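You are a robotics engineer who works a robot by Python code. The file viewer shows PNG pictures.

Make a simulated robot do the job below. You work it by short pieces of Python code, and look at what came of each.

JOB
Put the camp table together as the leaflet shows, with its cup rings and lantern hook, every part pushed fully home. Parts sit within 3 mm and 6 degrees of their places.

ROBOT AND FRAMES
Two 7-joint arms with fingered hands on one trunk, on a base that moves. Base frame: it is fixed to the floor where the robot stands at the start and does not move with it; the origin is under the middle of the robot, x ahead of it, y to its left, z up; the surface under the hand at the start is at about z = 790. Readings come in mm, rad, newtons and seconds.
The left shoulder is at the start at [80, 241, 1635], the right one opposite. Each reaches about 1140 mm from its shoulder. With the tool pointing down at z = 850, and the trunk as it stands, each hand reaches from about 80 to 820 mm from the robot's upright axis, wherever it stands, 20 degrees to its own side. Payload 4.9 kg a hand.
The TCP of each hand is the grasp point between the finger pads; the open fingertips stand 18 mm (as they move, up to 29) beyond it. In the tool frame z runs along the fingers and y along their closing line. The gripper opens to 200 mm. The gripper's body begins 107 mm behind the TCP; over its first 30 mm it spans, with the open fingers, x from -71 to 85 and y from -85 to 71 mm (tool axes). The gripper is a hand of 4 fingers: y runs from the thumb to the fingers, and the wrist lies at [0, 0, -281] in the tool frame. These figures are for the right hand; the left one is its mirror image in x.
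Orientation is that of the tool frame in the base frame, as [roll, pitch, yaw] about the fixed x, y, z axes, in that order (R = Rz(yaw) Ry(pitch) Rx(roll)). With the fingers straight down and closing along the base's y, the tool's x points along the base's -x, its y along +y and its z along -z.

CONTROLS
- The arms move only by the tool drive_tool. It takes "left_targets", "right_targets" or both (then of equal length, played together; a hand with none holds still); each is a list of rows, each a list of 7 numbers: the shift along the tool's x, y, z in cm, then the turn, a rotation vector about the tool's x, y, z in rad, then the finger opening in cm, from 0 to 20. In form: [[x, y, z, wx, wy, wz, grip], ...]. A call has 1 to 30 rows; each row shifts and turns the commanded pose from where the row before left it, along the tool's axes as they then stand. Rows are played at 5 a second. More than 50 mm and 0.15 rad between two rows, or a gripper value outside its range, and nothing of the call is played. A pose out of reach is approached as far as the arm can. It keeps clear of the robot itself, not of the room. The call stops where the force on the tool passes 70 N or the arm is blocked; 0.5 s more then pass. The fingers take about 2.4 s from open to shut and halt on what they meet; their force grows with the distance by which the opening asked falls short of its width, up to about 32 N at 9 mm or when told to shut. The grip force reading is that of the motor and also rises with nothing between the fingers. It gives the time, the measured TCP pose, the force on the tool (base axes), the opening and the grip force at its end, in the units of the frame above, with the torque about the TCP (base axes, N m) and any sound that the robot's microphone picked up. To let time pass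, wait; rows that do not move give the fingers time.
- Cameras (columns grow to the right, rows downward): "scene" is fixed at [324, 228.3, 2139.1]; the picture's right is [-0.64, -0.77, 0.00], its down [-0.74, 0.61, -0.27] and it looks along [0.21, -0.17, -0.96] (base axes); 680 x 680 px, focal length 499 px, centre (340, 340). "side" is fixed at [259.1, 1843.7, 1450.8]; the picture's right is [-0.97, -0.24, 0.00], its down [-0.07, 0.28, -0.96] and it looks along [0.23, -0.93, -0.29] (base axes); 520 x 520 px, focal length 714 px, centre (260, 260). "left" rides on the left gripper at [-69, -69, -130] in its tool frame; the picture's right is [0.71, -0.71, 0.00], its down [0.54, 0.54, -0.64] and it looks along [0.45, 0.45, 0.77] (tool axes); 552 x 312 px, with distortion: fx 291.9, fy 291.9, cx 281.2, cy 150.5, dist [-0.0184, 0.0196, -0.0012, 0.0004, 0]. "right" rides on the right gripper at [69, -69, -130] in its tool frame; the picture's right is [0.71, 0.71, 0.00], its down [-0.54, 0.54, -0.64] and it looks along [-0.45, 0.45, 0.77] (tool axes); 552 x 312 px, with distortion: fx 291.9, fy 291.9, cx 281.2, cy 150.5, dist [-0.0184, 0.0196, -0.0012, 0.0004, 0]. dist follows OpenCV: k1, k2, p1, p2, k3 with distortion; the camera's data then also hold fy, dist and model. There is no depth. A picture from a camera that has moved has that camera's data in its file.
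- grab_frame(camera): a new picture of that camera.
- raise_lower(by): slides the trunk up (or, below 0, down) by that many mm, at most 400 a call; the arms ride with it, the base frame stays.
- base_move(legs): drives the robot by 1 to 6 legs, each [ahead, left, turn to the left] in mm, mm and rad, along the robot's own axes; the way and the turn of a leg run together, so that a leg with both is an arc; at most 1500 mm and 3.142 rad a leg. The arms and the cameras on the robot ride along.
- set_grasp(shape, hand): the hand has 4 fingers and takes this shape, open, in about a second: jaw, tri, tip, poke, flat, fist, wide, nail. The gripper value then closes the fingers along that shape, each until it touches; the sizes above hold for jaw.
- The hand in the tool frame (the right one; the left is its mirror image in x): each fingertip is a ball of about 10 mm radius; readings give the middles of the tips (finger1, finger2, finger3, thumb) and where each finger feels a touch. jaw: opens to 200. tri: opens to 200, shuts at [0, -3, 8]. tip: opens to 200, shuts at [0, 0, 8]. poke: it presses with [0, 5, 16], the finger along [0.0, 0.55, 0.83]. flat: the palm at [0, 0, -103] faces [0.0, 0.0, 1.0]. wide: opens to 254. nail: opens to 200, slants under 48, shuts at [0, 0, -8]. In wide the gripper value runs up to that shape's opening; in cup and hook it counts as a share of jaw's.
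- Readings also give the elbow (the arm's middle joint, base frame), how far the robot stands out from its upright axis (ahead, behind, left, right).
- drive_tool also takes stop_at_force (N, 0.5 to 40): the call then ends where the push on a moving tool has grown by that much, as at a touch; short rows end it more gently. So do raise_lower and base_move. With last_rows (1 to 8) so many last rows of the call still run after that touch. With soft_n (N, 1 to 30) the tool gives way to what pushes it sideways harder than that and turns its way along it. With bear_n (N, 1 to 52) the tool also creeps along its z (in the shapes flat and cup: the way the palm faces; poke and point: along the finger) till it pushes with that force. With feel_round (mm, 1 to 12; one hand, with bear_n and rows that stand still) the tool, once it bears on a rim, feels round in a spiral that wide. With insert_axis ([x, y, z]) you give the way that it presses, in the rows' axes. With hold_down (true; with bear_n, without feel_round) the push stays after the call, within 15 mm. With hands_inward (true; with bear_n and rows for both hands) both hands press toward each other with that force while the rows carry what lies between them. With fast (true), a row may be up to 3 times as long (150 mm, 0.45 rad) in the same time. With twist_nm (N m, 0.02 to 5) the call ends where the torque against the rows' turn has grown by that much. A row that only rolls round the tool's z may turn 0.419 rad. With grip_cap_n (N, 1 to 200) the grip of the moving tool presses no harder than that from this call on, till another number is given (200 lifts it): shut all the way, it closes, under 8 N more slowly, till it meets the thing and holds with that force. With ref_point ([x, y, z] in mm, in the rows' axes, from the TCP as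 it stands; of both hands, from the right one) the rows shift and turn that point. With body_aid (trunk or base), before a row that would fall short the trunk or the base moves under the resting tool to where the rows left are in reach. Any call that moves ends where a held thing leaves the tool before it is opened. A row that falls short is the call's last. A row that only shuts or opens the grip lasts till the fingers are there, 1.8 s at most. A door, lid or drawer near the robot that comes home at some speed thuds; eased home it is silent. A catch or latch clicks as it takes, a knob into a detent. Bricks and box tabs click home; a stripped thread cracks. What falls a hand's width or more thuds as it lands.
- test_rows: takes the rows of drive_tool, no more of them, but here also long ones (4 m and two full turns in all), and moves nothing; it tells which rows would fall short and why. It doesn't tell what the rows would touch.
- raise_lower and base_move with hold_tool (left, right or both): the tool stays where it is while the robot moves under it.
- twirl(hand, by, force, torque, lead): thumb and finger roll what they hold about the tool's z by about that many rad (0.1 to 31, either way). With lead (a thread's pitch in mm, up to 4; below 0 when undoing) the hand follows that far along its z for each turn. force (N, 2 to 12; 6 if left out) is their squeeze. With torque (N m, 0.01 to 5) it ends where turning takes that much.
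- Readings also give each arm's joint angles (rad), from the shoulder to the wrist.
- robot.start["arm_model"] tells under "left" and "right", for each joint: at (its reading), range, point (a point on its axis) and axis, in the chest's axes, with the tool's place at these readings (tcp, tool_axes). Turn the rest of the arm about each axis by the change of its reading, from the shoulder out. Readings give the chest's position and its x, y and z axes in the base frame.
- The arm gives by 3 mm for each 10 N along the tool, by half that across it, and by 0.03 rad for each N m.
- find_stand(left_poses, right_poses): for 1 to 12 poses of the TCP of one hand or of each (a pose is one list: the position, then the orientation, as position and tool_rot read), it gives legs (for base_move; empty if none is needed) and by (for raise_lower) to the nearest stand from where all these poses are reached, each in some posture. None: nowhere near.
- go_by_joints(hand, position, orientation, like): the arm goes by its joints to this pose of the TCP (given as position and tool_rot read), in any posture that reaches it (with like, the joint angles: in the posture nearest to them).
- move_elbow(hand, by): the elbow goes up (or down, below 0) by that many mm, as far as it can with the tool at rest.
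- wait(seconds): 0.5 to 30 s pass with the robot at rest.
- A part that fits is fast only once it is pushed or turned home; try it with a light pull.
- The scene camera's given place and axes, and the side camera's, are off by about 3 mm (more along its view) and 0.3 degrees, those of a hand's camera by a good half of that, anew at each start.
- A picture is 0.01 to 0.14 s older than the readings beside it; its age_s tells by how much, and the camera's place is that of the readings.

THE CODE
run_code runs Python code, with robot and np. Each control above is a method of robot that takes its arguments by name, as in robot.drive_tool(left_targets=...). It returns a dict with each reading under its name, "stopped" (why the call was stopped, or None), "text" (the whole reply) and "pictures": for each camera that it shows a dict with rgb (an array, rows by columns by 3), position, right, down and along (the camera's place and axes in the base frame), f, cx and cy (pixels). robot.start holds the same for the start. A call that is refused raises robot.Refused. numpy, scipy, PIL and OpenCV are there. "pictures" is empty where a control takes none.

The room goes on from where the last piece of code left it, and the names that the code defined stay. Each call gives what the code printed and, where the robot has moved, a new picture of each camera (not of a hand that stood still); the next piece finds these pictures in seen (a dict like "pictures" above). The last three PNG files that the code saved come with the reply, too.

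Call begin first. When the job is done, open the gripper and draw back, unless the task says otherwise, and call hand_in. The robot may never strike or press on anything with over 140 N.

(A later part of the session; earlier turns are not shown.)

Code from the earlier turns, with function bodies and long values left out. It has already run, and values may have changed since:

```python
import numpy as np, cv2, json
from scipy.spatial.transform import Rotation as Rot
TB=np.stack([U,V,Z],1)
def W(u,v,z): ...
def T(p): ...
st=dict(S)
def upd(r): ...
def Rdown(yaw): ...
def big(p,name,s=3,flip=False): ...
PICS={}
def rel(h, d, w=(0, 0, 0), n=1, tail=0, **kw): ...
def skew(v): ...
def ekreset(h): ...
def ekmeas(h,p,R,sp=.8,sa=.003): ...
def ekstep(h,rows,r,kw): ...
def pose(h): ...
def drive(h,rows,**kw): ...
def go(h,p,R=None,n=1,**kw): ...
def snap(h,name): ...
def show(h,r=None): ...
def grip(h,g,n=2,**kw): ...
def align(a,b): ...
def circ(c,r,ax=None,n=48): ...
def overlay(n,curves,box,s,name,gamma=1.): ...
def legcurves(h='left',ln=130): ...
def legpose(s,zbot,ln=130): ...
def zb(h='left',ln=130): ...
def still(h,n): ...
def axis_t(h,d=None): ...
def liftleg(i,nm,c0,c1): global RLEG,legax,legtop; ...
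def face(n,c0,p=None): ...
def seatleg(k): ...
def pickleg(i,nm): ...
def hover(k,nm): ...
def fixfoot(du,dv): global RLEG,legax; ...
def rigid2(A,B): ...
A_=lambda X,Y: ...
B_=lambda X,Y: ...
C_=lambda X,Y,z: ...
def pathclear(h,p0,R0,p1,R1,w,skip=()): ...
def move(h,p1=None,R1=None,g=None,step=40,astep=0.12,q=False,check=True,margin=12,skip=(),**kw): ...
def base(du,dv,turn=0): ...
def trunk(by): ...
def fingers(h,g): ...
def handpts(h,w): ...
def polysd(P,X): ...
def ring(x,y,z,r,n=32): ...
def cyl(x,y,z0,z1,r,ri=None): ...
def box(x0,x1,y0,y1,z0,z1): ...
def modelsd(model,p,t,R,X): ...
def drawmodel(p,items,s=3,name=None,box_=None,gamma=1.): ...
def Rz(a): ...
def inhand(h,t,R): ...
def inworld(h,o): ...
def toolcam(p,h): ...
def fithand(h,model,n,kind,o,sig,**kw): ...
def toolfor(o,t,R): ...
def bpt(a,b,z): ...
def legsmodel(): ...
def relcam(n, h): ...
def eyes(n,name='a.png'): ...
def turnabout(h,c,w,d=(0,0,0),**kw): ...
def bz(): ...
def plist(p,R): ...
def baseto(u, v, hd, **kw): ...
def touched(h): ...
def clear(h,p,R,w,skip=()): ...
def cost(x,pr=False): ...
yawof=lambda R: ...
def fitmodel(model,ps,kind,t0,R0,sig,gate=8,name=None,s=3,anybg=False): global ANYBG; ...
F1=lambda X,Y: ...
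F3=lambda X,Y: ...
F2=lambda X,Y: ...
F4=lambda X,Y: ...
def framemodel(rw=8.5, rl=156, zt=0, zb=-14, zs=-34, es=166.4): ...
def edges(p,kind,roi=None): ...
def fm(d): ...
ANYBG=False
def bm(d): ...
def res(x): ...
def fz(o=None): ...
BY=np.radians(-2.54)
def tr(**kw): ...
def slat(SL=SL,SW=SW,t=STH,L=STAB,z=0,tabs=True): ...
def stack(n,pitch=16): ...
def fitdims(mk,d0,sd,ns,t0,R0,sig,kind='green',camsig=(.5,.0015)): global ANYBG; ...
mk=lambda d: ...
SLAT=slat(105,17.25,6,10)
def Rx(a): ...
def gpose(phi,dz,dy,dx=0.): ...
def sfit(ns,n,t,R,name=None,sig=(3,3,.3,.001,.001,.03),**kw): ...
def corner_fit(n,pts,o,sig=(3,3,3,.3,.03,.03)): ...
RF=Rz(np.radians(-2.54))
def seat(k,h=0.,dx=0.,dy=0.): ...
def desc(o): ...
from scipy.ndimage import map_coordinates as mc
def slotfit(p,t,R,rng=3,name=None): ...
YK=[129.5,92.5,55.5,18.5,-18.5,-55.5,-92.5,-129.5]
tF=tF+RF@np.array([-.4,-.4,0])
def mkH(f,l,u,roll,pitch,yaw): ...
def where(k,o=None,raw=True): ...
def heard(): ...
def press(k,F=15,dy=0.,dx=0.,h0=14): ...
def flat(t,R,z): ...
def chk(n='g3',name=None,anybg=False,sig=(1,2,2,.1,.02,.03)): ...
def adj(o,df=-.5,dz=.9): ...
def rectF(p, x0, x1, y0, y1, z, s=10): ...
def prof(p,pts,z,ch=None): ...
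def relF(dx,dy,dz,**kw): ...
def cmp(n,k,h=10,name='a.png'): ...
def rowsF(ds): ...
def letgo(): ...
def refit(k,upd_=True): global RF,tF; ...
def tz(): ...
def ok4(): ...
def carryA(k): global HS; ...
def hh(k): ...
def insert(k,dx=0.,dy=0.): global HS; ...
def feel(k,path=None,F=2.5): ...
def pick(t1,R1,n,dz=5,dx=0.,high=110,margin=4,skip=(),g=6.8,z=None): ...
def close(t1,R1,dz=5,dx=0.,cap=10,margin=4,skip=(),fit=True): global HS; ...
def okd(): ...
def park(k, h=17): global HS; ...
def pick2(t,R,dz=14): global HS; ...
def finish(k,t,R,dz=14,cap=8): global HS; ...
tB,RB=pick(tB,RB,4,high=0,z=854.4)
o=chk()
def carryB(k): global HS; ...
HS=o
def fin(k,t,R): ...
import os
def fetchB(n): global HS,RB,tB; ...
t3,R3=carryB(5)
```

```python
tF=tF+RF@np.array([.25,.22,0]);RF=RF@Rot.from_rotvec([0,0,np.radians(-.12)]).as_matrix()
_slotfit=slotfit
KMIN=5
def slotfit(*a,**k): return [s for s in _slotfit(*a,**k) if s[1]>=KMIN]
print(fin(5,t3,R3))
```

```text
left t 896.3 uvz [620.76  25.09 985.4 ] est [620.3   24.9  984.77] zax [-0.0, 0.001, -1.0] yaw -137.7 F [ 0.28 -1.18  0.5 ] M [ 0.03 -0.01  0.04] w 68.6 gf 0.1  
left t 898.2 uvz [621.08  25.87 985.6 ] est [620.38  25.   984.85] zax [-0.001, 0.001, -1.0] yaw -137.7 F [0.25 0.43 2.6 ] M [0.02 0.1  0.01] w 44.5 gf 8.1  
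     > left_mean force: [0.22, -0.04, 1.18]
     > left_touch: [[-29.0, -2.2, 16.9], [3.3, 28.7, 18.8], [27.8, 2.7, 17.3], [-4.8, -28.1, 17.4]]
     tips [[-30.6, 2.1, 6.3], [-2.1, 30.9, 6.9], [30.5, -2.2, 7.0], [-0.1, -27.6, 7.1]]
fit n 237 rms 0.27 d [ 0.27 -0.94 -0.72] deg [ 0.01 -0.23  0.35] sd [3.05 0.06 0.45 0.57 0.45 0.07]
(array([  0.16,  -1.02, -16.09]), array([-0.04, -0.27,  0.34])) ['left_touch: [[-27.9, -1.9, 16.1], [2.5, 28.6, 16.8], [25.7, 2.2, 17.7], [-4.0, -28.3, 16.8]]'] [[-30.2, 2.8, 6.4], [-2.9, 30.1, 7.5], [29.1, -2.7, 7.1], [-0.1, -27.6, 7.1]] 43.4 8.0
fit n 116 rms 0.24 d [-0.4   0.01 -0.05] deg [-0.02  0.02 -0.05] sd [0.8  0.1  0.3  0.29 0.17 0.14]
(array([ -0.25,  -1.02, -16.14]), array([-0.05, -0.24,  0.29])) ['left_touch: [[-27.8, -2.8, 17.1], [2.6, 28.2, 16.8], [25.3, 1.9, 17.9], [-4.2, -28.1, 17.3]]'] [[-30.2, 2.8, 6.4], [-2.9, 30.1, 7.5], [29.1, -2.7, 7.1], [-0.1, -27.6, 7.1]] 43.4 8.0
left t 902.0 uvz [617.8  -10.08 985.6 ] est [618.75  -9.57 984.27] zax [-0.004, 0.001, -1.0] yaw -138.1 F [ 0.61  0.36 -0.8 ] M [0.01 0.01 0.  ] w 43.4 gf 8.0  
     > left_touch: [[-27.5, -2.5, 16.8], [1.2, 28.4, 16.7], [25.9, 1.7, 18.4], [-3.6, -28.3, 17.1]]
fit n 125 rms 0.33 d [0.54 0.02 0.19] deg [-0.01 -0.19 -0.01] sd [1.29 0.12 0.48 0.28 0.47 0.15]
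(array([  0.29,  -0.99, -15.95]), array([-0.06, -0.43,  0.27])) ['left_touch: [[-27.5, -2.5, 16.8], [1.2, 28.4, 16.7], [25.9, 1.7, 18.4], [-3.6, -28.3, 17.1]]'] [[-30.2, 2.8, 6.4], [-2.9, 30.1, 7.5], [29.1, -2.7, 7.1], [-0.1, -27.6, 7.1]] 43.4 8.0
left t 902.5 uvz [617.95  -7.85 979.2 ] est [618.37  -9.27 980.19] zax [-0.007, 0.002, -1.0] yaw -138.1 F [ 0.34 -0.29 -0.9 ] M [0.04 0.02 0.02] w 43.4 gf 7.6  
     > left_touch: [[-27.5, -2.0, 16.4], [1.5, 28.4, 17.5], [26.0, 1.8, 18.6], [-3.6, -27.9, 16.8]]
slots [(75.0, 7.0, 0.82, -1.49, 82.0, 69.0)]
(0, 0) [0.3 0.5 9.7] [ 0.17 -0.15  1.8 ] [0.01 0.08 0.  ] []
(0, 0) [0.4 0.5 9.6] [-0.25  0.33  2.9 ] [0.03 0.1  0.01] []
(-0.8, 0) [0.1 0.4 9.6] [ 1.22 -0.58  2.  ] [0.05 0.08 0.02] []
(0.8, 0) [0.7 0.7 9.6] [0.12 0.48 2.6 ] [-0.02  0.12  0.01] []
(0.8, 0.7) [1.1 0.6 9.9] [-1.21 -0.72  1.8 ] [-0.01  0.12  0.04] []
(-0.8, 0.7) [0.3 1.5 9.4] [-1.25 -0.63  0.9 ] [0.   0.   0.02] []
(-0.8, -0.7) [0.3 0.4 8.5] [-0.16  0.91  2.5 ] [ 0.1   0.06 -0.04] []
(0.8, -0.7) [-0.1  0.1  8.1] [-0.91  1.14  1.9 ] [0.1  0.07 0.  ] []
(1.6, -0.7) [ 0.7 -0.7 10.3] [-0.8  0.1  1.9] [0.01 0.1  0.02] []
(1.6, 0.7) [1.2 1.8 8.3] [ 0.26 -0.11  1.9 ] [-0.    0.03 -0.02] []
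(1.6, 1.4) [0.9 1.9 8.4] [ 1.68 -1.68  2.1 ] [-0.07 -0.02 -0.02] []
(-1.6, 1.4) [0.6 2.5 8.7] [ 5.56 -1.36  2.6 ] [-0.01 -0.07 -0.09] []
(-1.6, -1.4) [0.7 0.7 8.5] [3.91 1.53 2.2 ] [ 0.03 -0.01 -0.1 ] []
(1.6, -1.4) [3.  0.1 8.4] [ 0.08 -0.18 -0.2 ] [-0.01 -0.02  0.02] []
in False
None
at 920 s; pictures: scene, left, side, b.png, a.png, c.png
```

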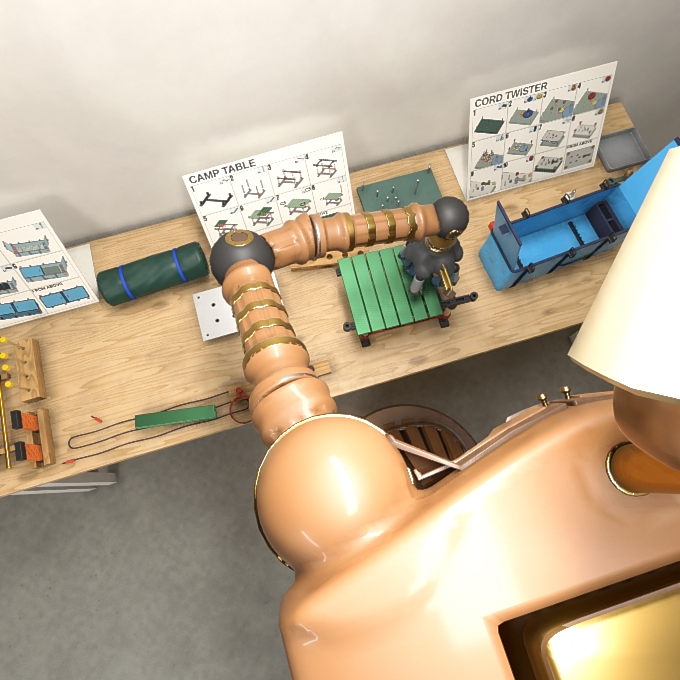

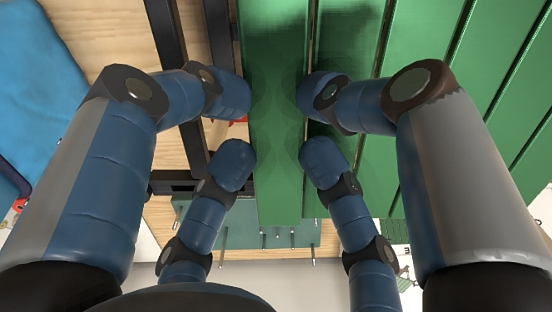

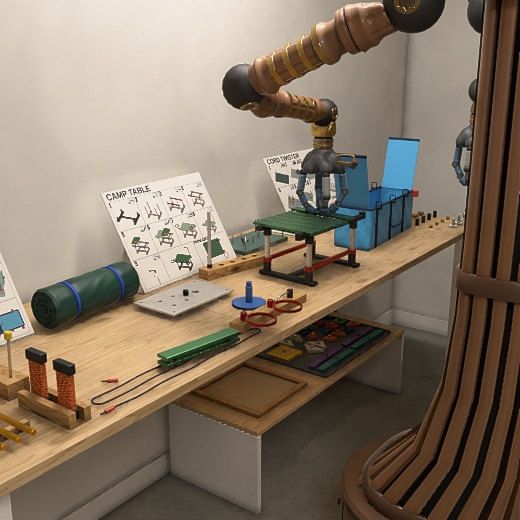

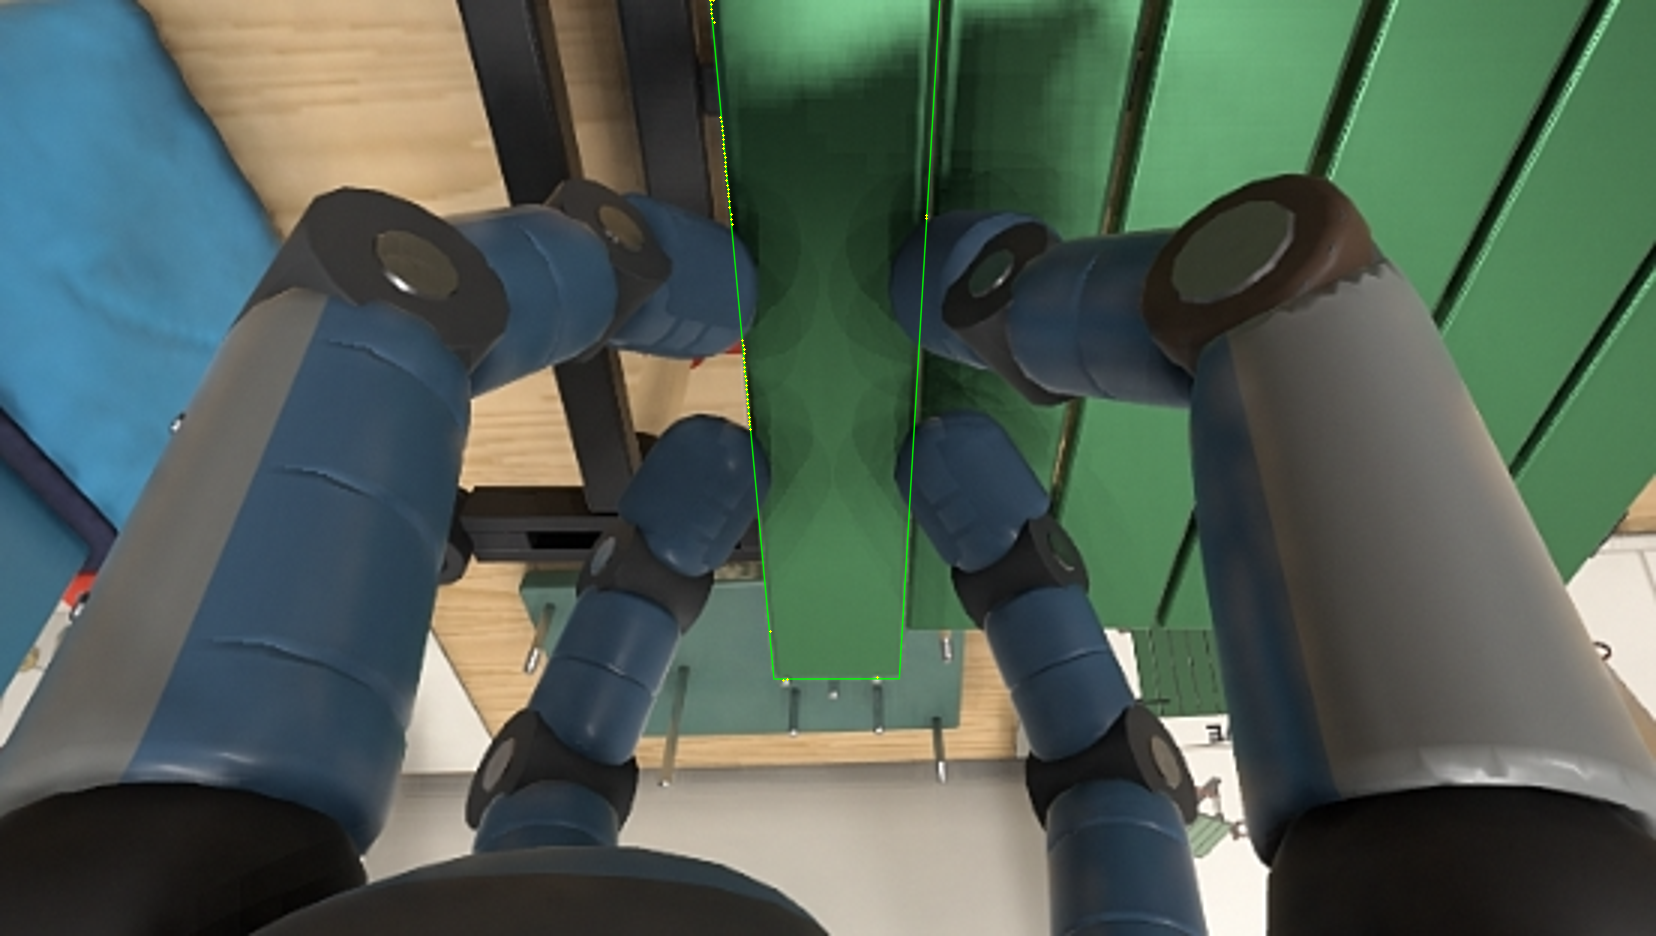

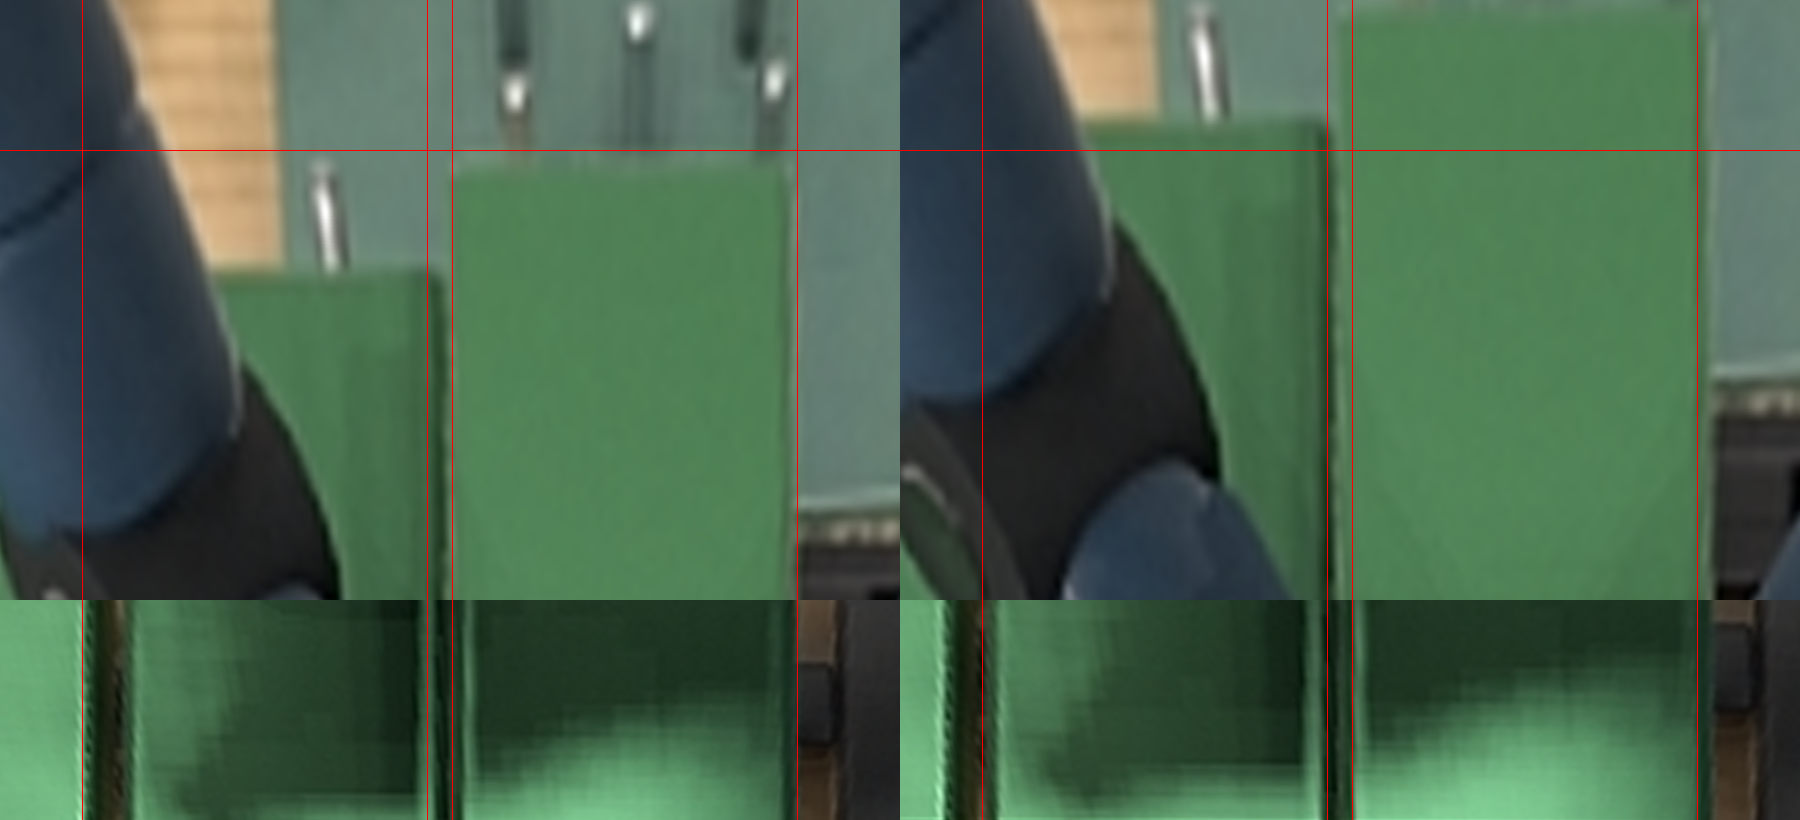

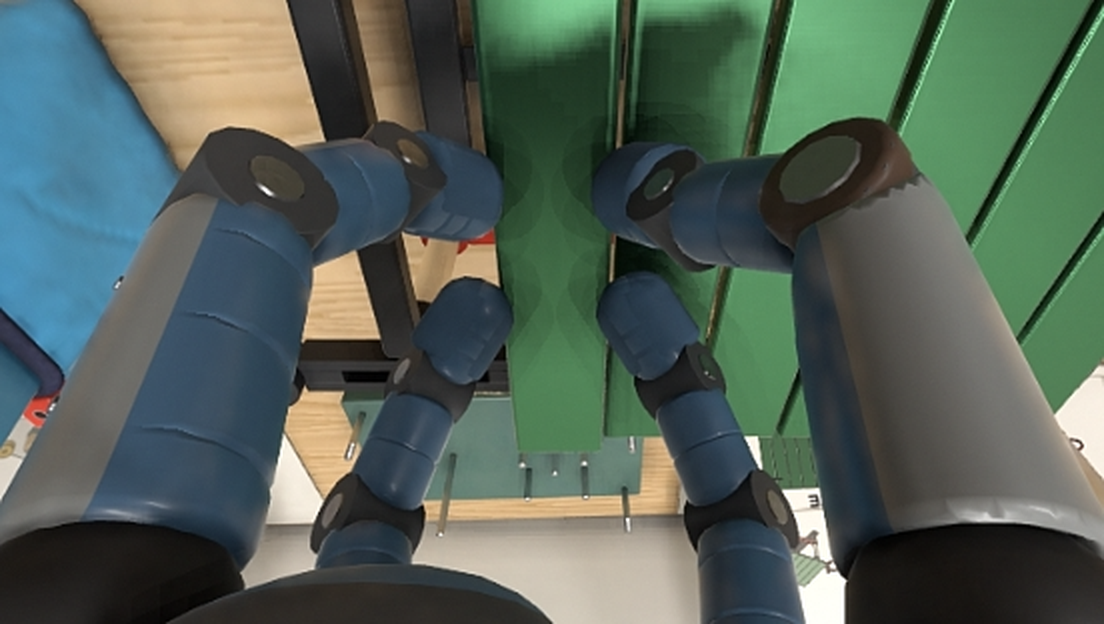

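```python
for i in range(4):
    drive('left',still('left',3),bear_n=2.5);print(where(5,adj(HS))[0],T(st['left_ft_force']),T(st['left_torque']),heard(),tz())
    if hh(5)<5.5: break
snap('left','h5');cmp('h5',5,hh(5))
```

```text
[2.4 0.4 6.4] [ 1.5 -1.   0.7] [ 0.01 -0.09 -0.06] [] [17.3, 16.0, 17.3, 17.2]
[ 1.9 -1.8  4.2] [ 1.45  0.17 -0.4 ] [ 0.04 -0.01 -0.08] [] [18.0, 16.7, 17.2, 17.6]
at 921 s; pictures: scene, left, side, a.png
```

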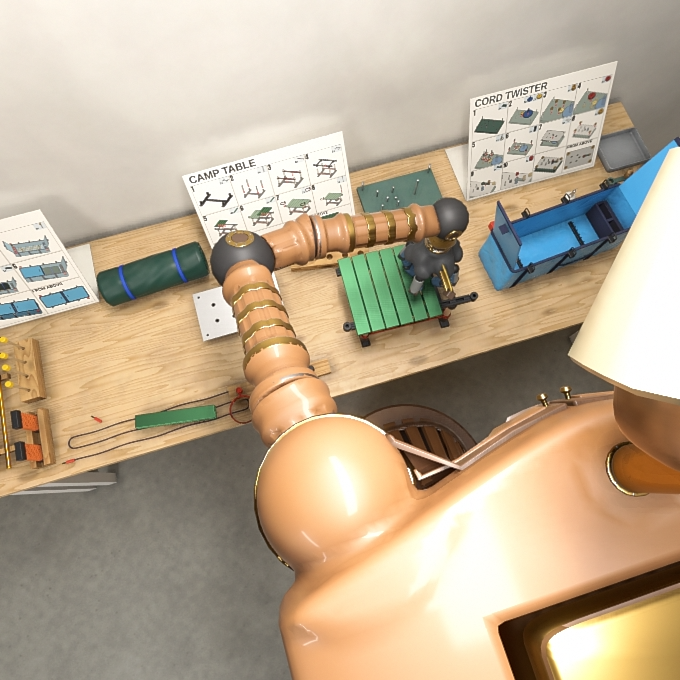

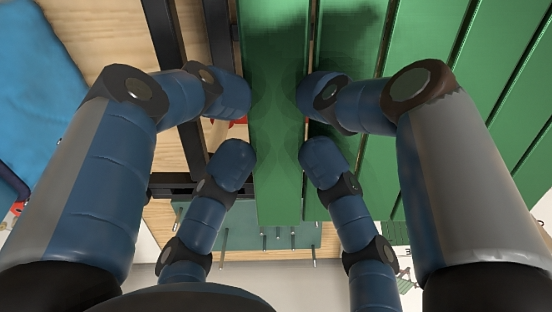

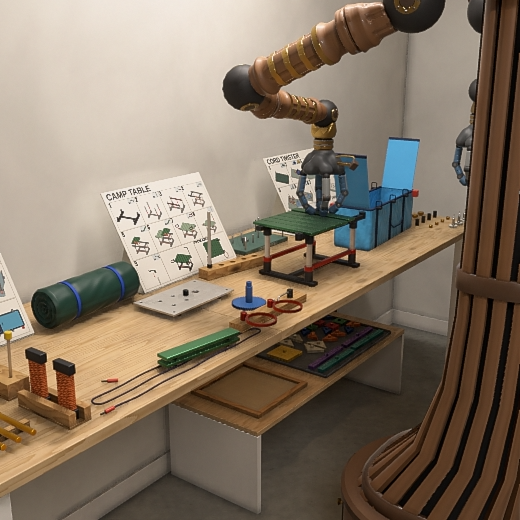

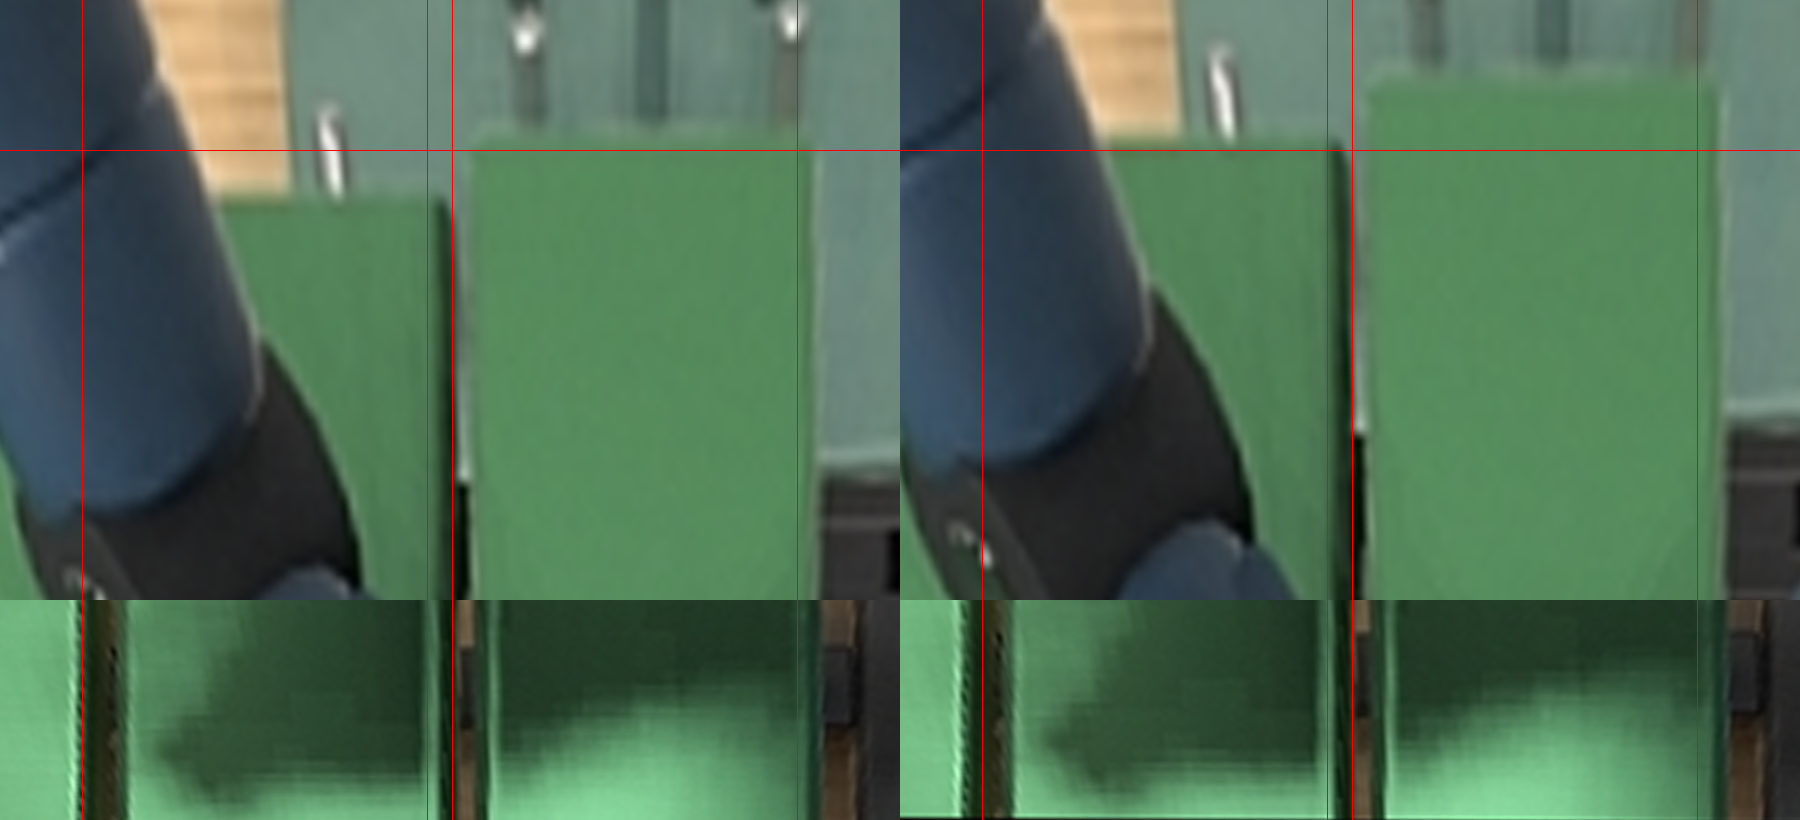

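```python
letgo();print(press(5));rel('left',(0,0,30),n=2);ekreset('left')
_edges0=edges
def edges(p,kind,roi=None):
    if not(kind=='green' and ANYBG): return _edges0(p,kind)
    a=cv2.resize(np.asarray(p['rgb']).astype(np.float32),None,fx=4,fy=4,interpolation=cv2.INTER_CUBIC).clip(0,255)
    r,g,b_=a[...,0],a[...,1],a[...,2]
    m=(g>1.2*r)&(g>1.25*b_)&(g>20);val=b_+r-g
    m=cv2.morphologyEx(m.astype(np.uint8),cv2.MORPH_OPEN,np.ones((5,5),np.uint8))
    sm=cv2.GaussianBlur(m.astype(np.float32),(0,0),3);gy,gx=np.gradient(sm)
    cs,_=cv2.findContours(m,cv2.RETR_LIST,cv2.CHAIN_APPROX_NONE)
    C=np.vstack([c_[::3,0] for c_ in cs]).astype(float);n=-np.stack([gx[C[:,1].astype(int),C[:,0].astype(int)],gy[C[:,1].astype(int),C[:,0].astype(int)]],1);n/=np.linalg.norm(n,axis=1)[:,None]+1e-9
    ts=np.arange(-8,9.);Q=C[:,None]+ts[None,:,None]*n[:,None]
    pr=mc(val,[Q[...,1],Q[...,0]],order=1);ok=(pr[:,-1]-pr[:,0]>35)
    dp=np.diff(pr,axis=1).clip(0)**2;off=(dp*(ts[:-1]+.5)).sum(1)/(dp.sum(1)+1e-9)
    return np.c_[((C+off[:,None]*n)[ok]+.5)/4-.5,n[ok]]
o=fithand('left',SLAT[:1],'h1','green',HS,(3,1,.3,.005,.002,.02),anybg=True,name='c.png');print(desc(o),desc(HS))
KMIN=6
def refit(k,upd_=True):
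    global tF,RF
    t,R=seat(k);out=[]
    for dx,dy,dz in((-45,15,70),(-10,12,55),(-45,20,60)):
        go('left',t+RF@np.array([dx,dy,dz]),Rdown(np.radians(-135)+BY),skip=('table',),n=0,g=13) 
        if abs(st['left_gripper_width']-130)>5: fingers('left',13)
        snap('left','r0');s=slotfit(relcam('r0','left'),tF,RF);out+=s;print([tuple(float(v) for v in q[:4]) for q in s])
    A=[];b=[]
    for x,kk,dx,dy,_,_ in out:
        A+=[[1,0,-YK[kk]],[0,1,x]];b+=[dx,dy]
    A+=[[0,0,100]];b+=[0]
    s=np.linalg.lstsq(np.array(A,float),np.array(b,float),rcond=None)[0];print('frame shift',s[:2],np.degrees(s[2]))
    if upd_:
        tF=tF+RF@np.array([s[0],s[1],0]);RF=RF@Rot.from_rotvec([0,0,s[2]]).as_matrix();print(T(tF),np.degrees(Rot.from_matrix(TB.T@RF).as_rotvec()))
refit(6)
fetchB(2)
t3,R3=carryB(6)
```

```text
[] ['left_touch: [-, -, [38.0, 0.2, 19.0], -]'] 60.3
left t 927.4 uvz [619.57 -10.42 988.3 ] est [618.58 -10.44 987.97] zax [-0.002, 0.001, -1.0] yaw -137.5 F [-0.3  0.2 -0.4] M [0.01 0.   0.  ] w 3.5 gf 0.0  
press 5 touch 1.8 end 0.8 ['heard: snap'] [] [ 1.3  1.3 13.8] [[-11.8, 0.5, 7.8], [0.3, 12.1, 8.1], [11.4, 0.6, 8.1], [-0.4, -12.7, 8.6]]
['heard: snap']
fit n 195 rms 0.26 d [-2.04  0.06 -0.17] deg [0.   0.02 0.12] sd [0.72 0.09 0.45 0.28 0.12 0.07]
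(array([ -1.74,  -0.95, -16.13]), array([-0.06, -0.41,  0.39])) (array([  0.29,  -0.99, -15.95]), array([-0.06, -0.43,  0.27]))
left t 932.6 uvz [ 572.79  -29.98 1024.5 ] est [ 572.42  -30.09 1024.17] zax [-0.001, 0.0, -1.0] yaw -137.6 F [-0.08 -1.12 -0.3 ] M [ 0.06  0.   -0.01] w 63.5 gf 0.0  
[(75.0, 6.0, -0.16, -0.33), (75.0, 7.0, -0.22, -0.36), (-75.0, 6.0, 0.97, -0.23), (-75.0, 7.0, 0.91, -0.21)]
left t 934.1 uvz [ 607.06  -34.94 1009.9 ] est [ 606.9   -34.95 1009.1 ] zax [0.0, -0.001, -1.0] yaw -137.6 F [0.18 0.08 0.1 ] M [ 0.02 -0.01 -0.01] w 129.1 gf 0.1  
[(75.0, 6.0, 0.2, -1.02), (75.0, 7.0, 0.21, -1.38)]
left t 934.8 uvz [ 569.44  -23.79 1015.1 ] est [ 571.63  -24.91 1014.08] zax [0.001, -0.001, -1.0] yaw -137.6 F [-0.75 -0.53 -0.2 ] M [-0.03  0.02  0.02] w 129.1 gf 0.0  
[(75.0, 6.0, 0.1, -1.05), (-75.0, 6.0, 2.1, -1.28)]
frame shift [ 0.7 -0.7] -0.09977694378388308
[621.41  44.25 947.8 ] [ 0.    0.   -2.88]
left t 942.4 uvz [490.95 707.09 883.3 ] est [489.53 706.97 882.79] zax [-0.0, 0.001, -1.0] yaw -54.2 F [-0.68 -0.18 -0.6 ] M [0.04 0.04 0.  ] w 66.0 gf 0.1  
fit n 403 rms 0.55 d [ 0.69  0.97 -0.  ] deg [-0.    0.   -0.15] sd [0.26 0.06 0.01 0.01 0.01 0.07]
slat [487.99 707.63 821.2 ] [-0.    0.   80.71]
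left t 943.5 uvz [487.63 706.47 850.2 ] est [487.88 707.41 849.59] zax [-0.0, 0.0, -1.0] yaw -54.3 F [-0.61 -0.36  0.2 ] M [0.   0.   0.01] w 66.0 gf 0.0  
fit n 417 rms 0.49 d [-0.2  -0.41 -0.  ] deg [ 0.    0.   -0.07] sd [0.25 0.05 0.01 0.01 0.01 0.06]
slat [488.37 707.37 821.2 ] [ 0.    0.   80.64]
left t 945.4 uvz [489.95 706.89 826.8 ] est [488.64 707.28 827.29] zax [0.0, -0.0, -1.0] yaw -54.4 F [1.09 0.24 0.  ] M [-0.02  0.02 -0.03] w 66.0 gf 0.1  
left t 947.1 uvz [489.98 706.8  826.7 ] est [488.64 707.28 827.29] zax [0.0, -0.0, -1.0] yaw -54.4 F [-0.65  0.27  1.9 ] M [ 0.02 -0.    0.02] w 49.5 gf 10.1  
     > left_mean force: [0.0, 0.16, 0.43]
     > left_touch: [[-27.4, -1.2, 6.1], [1.4, 26.0, 6.3], [24.4, 1.3, 4.2], [-2.5, -26.9, 5.5]]
     tips [[-30.2, 1.8, 5.7], [-2.0, 29.4, 6.8], [27.8, -1.7, 5.3], [0.2, -29.6, 5.4]]
fit n 293 rms 0.31 d [ 0.92 -0.93 -0.45] deg [-0.85 -2.79  0.75] sd [1.34 0.18 1.12 0.94 0.95 0.14]
(array([ 0.96, -0.64, -6.54]), array([-0.86, -2.8 ,  0.79])) ['left_touch: [[-27.4, -1.2, 6.1], [1.4, 26.0, 6.3], [24.4, 1.3, 4.2], [-2.5, -26.9, 5.5]]'] [[-30.2, 1.8, 5.7], [-2.0, 29.4, 6.8], [27.8, -1.7, 5.3], [0.2, -29.6, 5.4]] 49.5 10.1
fit n 301 rms 0.29 d [-0.03  0.06 -0.9 ] deg [-0.01  0.13 -0.83] sd [0.82 0.11 0.88 0.94 0.62 0.1 ]
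(array([ 0.98, -0.6 , -7.44]), array([-0.84, -2.69, -0.05])) ['left_touch: [[-27.2, -2.2, 5.7], [0.6, 26.4, 6.0], [26.1, 2.0, 6.4], [-2.3, -27.7, 6.9]]'] [[-29.7, 1.0, 6.3], [-2.2, 30.2, 5.9], [28.4, -0.6, 5.8], [0.2, -29.6, 5.4]] 49.1 10.0
fit n 285 rms 0.31 d [ 0.11 -0.09  0.07] deg [0.59 0.24 0.18] sd [0.84 0.13 0.96 0.95 0.67 0.11]
(array([ 1.09, -0.69, -7.37]), array([-0.26, -2.44,  0.13])) ['left_touch: [[-27.3, -1.8, 6.1], [2.2, 26.3, 6.2], [26.1, 1.2, 6.3], [-3.3, -26.8, 5.5]]'] [[-29.7, 1.0, 6.3], [-2.2, 30.2, 5.9], [28.4, -0.6, 5.8], [0.2, -29.6, 5.4]] 49.4 10.8
fit n 477 rms 0.12 d [1.17 0.35 3.16] deg [-0.12  2.15 -0.31] sd [1.   0.05 0.28 0.83 0.27 0.04]
(array([ 2.13, -0.32, -4.17]), array([-0.37, -0.3 , -0.19])) ['left_touch: [[-26.9, -2.6, 6.5], [2.0, 27.1, 5.5], [25.6, 1.6, 6.2], [-2.9, -27.4, 6.6]]'] [[-29.7, 1.0, 6.3], [-2.2, 30.2, 5.9], [28.4, -0.6, 5.8], [0.2, -29.6, 5.4]] 49.4 9.8
fit n 257 rms 0.35 d [ 2.08  0.   -0.38] deg [ 0.04  0.26 -0.27] sd [1.32 0.12 0.82 0.49 0.55 0.09]
(array([ 4.21, -0.33, -4.54]), array([-0.33, -0.04, -0.47])) ['left_touch: [[-27.7, -1.9, 6.2], [1.8, 27.6, 6.8], [25.9, 2.5, 5.2], [-3.0, -28.9, 5.8]]'] [[-29.7, 1.0, 6.3], [-2.2, 30.2, 5.9], [28.4, -0.6, 5.8], [0.2, -29.6, 5.4]] 50.6 10.6
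left t 963.1 uvz [614.95  -9.75 977.4 ] est [614.99 -10.46 978.01] zax [-0.001, 0.007, -1.0] yaw -137.4 F [-0.1  0.5 -0.2] M [ 0.01 -0.03  0.  ] w 50.6 gf 10.1  
     > left_touch: [[-26.7, -2.2, 6.8], [2.4, 26.5, 5.8], [26.2, 1.8, 6.1], [-3.2, -28.0, 6.1]]
park (array([ 1.2,  0.8, 18.1]), array([0.3, 0.1, 0.2])) True
left t 967.6 uvz [ 620.36   -9.98 1000.8 ] est [ 620.01  -10.28 1000.67] zax [0.001, -0.001, -1.0] yaw -137.8 F [-0.08 -0.58 -0.3 ] M [-0.    0.03 -0.02] w 69.0 gf 0.2
at 968 s; pictures: scene, left, side, c.png, a.png
```

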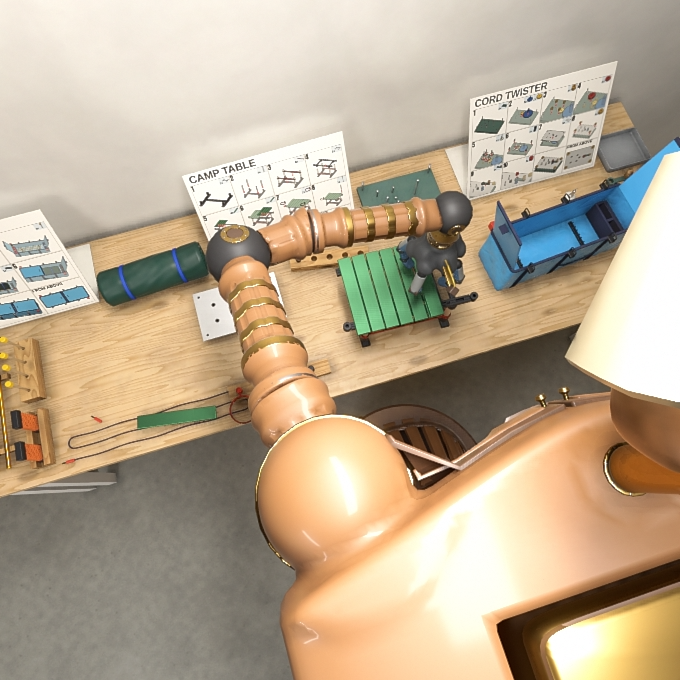

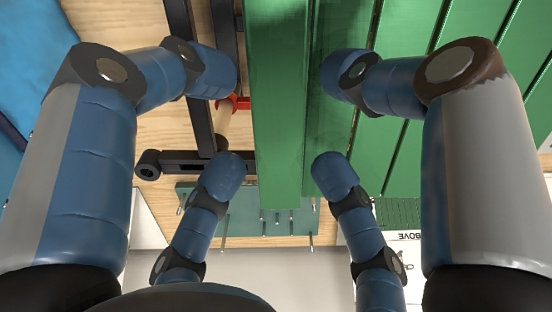

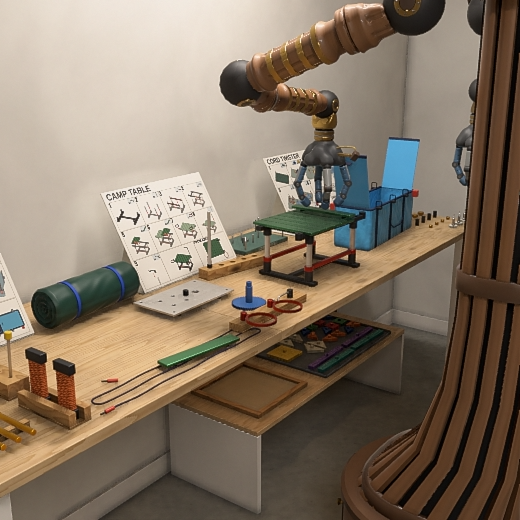

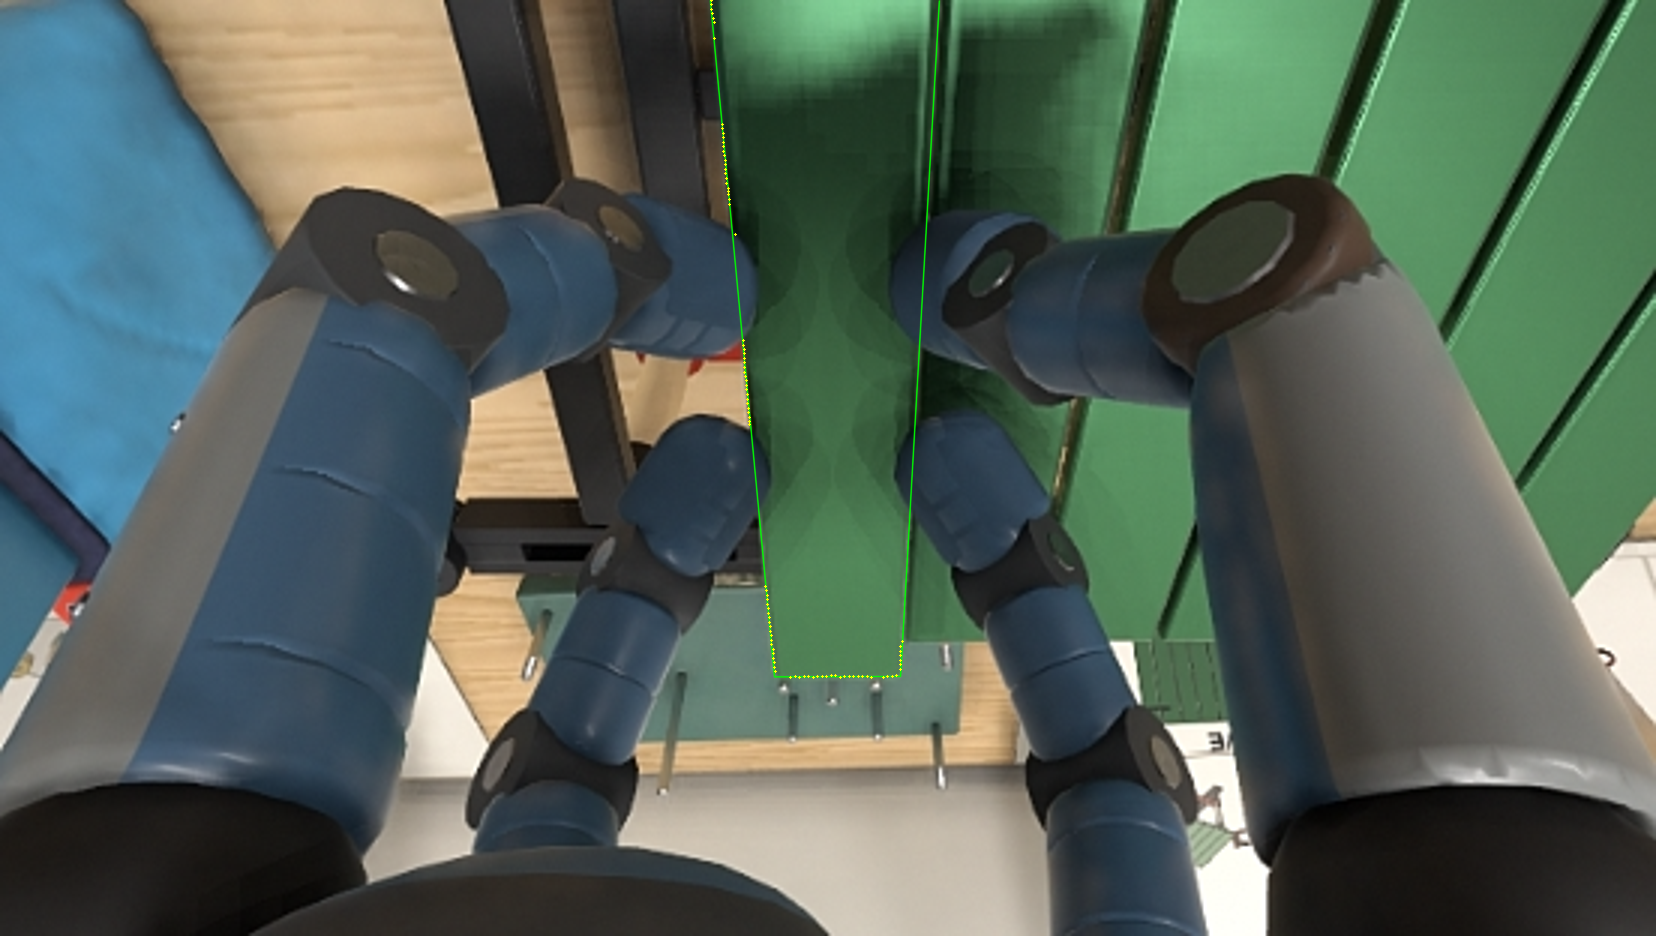

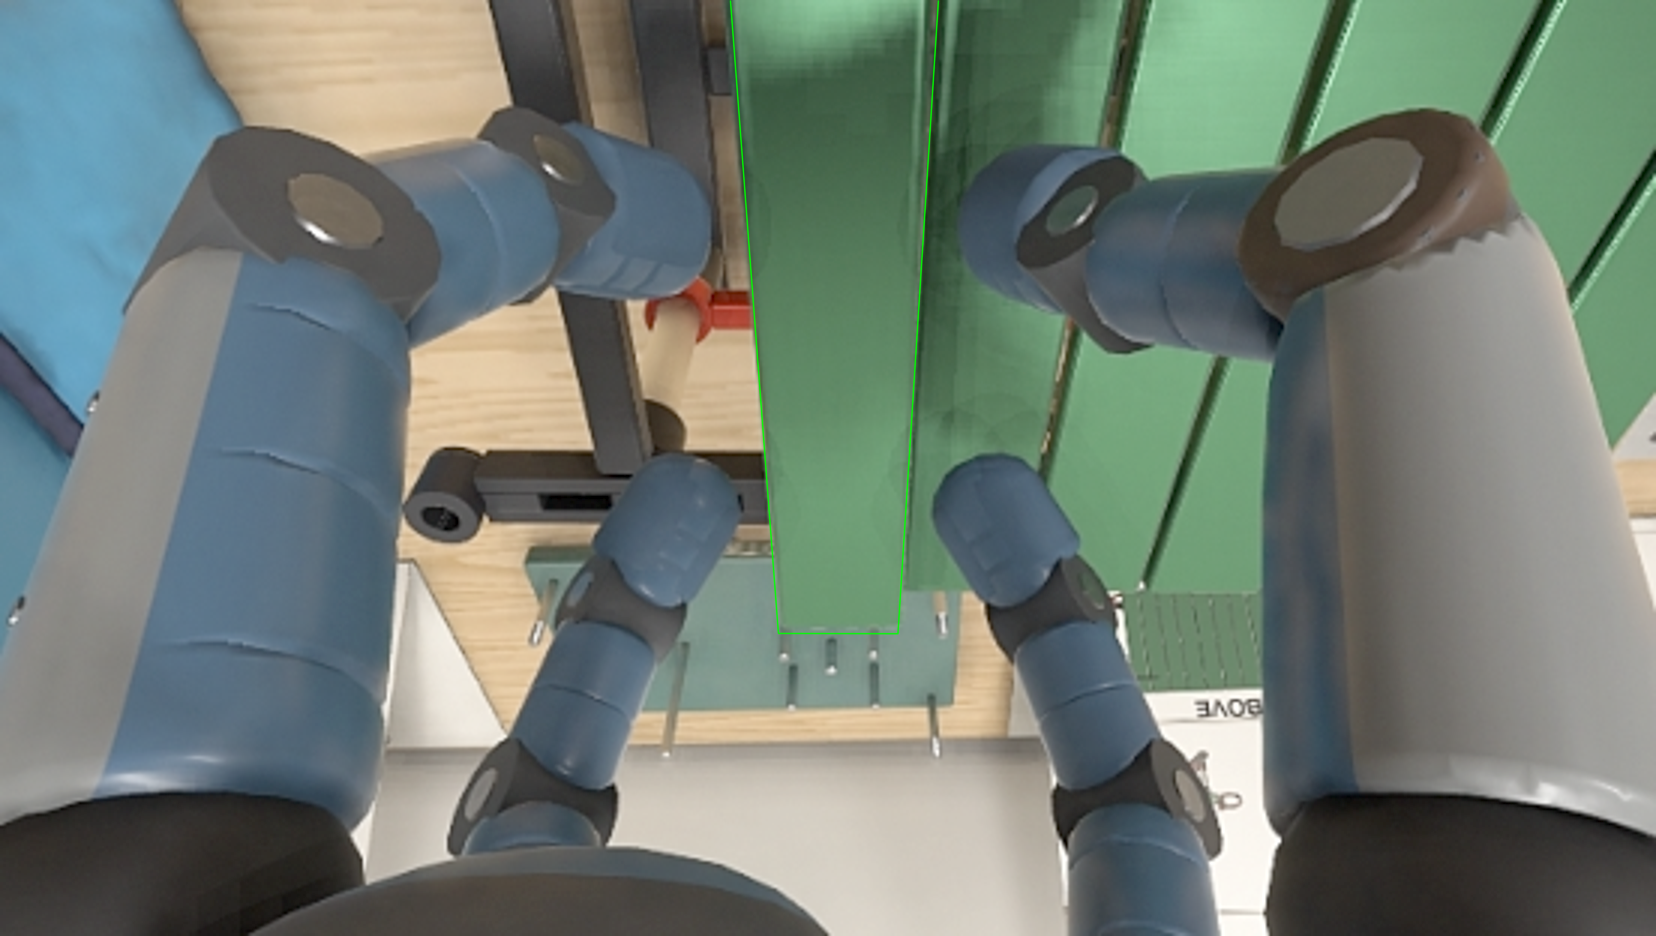

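```python
t3=t3-RF[:,0]*2.5
print(fin(6,t3,R3))
```

```text
left t 968.7 uvz [617.94 -10.67 985.1 ] est [617.49 -10.42 984.73] zax [0.0, -0.001, -1.0] yaw -137.8 F [-1.02  0.88 -0.4 ] M [-0.    0.03 -0.01] w 69.0 gf 0.1  
left t 970.6 uvz [618.24 -10.11 985.4 ] est [617.56 -10.39 984.79] zax [0.001, -0.001, -1.0] yaw -137.7 F [ 0.4 -0.7  3.1] M [ 0.04 -0.03  0.06] w 45.9 gf 8.3  
     > left_mean force: [0.24, -0.22, 1.07]
     > left_touch: [[-26.9, -4.5, 17.6], [2.7, 27.2, 17.2], [28.5, 2.6, 18.1], [-4.4, -30.1, 15.7]]
     tips [[-30.7, 1.3, 7.1], [-1.8, 29.9, 6.6], [31.0, -2.3, 7.5], [1.0, -29.5, 7.5]]
fit n 212 rms 0.30 d [-2.41  0.4  -1.86] deg [-0.4   0.15 -0.01] sd [1.77 0.19 1.45 0.82 0.42 0.09]
(array([ -2.58,   0.51, -17.19]), array([-0.36,  0.17, -0.03])) ['left_touch: [[-26.5, -3.2, 17.3], [2.3, 25.2, 16.2], [28.4, 1.6, 18.2], [-3.8, -30.6, 16.4]]'] [[-28.8, 2.1, 5.9], [-3.1, 28.5, 7.3], [29.9, -2.6, 8.5], [0.5, -30.1, 6.8]] 46.5 7.4
fit n 261 rms 0.37 d [ 0.03  0.28 -0.04] deg [-0.12  0.01 -0.11] sd [0.52 0.06 0.28 0.37 0.16 0.06]
(array([ -2.54,   0.78, -17.23]), array([-0.48,  0.18, -0.14])) ['left_touch: [[-26.0, -3.2, 17.3], [1.9, 25.2, 15.9], [28.2, 1.8, 18.0], [-4.0, -29.9, 16.9]]'] [[-28.8, 2.1, 5.9], [-3.1, 28.5, 7.3], [29.9, -2.6, 8.5], [0.5, -30.1, 6.8]] 46.5 8.9
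left t 974.1 uvz [620.67 -49.09 984.1 ] est [619.86 -49.18 984.95] zax [0.003, 0.009, -1.0] yaw -137.7 F [-0.15 -0.17 -0.9 ] M [-0.01  0.01 -0.03] w 46.5 gf 8.0  
     > left_touch: [[-25.2, -3.2, 16.5], [2.1, 24.9, 16.6], [28.2, 2.2, 18.3], [-4.4, -29.9, 16.5]]
fit n 136 rms 0.26 d [ 0.04 -0.07 -0.01] deg [-0.05  0.    0.02] sd [0.26 0.09 0.17 0.3  0.1  0.07]
(array([ -2.5 ,   0.71, -17.24]), array([-0.53,  0.19, -0.11])) ['left_touch: [[-25.2, -3.2, 16.5], [2.1, 24.9, 16.6], [28.2, 2.2, 18.3], [-4.4, -29.9, 16.5]]'] [[-28.8, 2.1, 5.9], [-3.1, 28.5, 7.3], [29.9, -2.6, 8.5], [0.5, -30.1, 6.8]] 46.5 8.0
left t 974.6 uvz [619.73 -49.7  981.  ] est [619.67 -49.22 981.54] zax [0.003, 0.009, -1.0] yaw -137.8 F [ 0.45 -0.03 -0.9 ] M [0.02 0.04 0.01] w 46.5 gf 8.0  
     > left_touch: [[-26.4, -3.3, 17.0], [2.0, 25.6, 15.9], [28.1, 2.5, 17.7], [-3.4, -29.6, 17.4]]
slots []
(0, 0) [ 0.2 -0.4  8.9] [-0.3  0.2 -0.4] [ 0.02  0.01 -0.04] []
(0, 0) [ 0.2 -1.   7.4] [-0.24 -1.51  1.7 ] [ 0.01 -0.04 -0.01] []
[ 0.2 -1.   7.4] [ 1.62 -1.27  2.1 ] [ 0.01 -0.04  0.  ] []
[ 0.1 -1.   7.4] [ 1.53 -1.85  1.9 ] [ 0.02 -0.03 -0.03] []
[ 0.1 -1.   7.4] [0.32 0.02 1.8 ] [ 0.02 -0.02  0.02] []
in False
None
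at 979 s; pictures: scene, left, side, b.png, a.png, c.png
```

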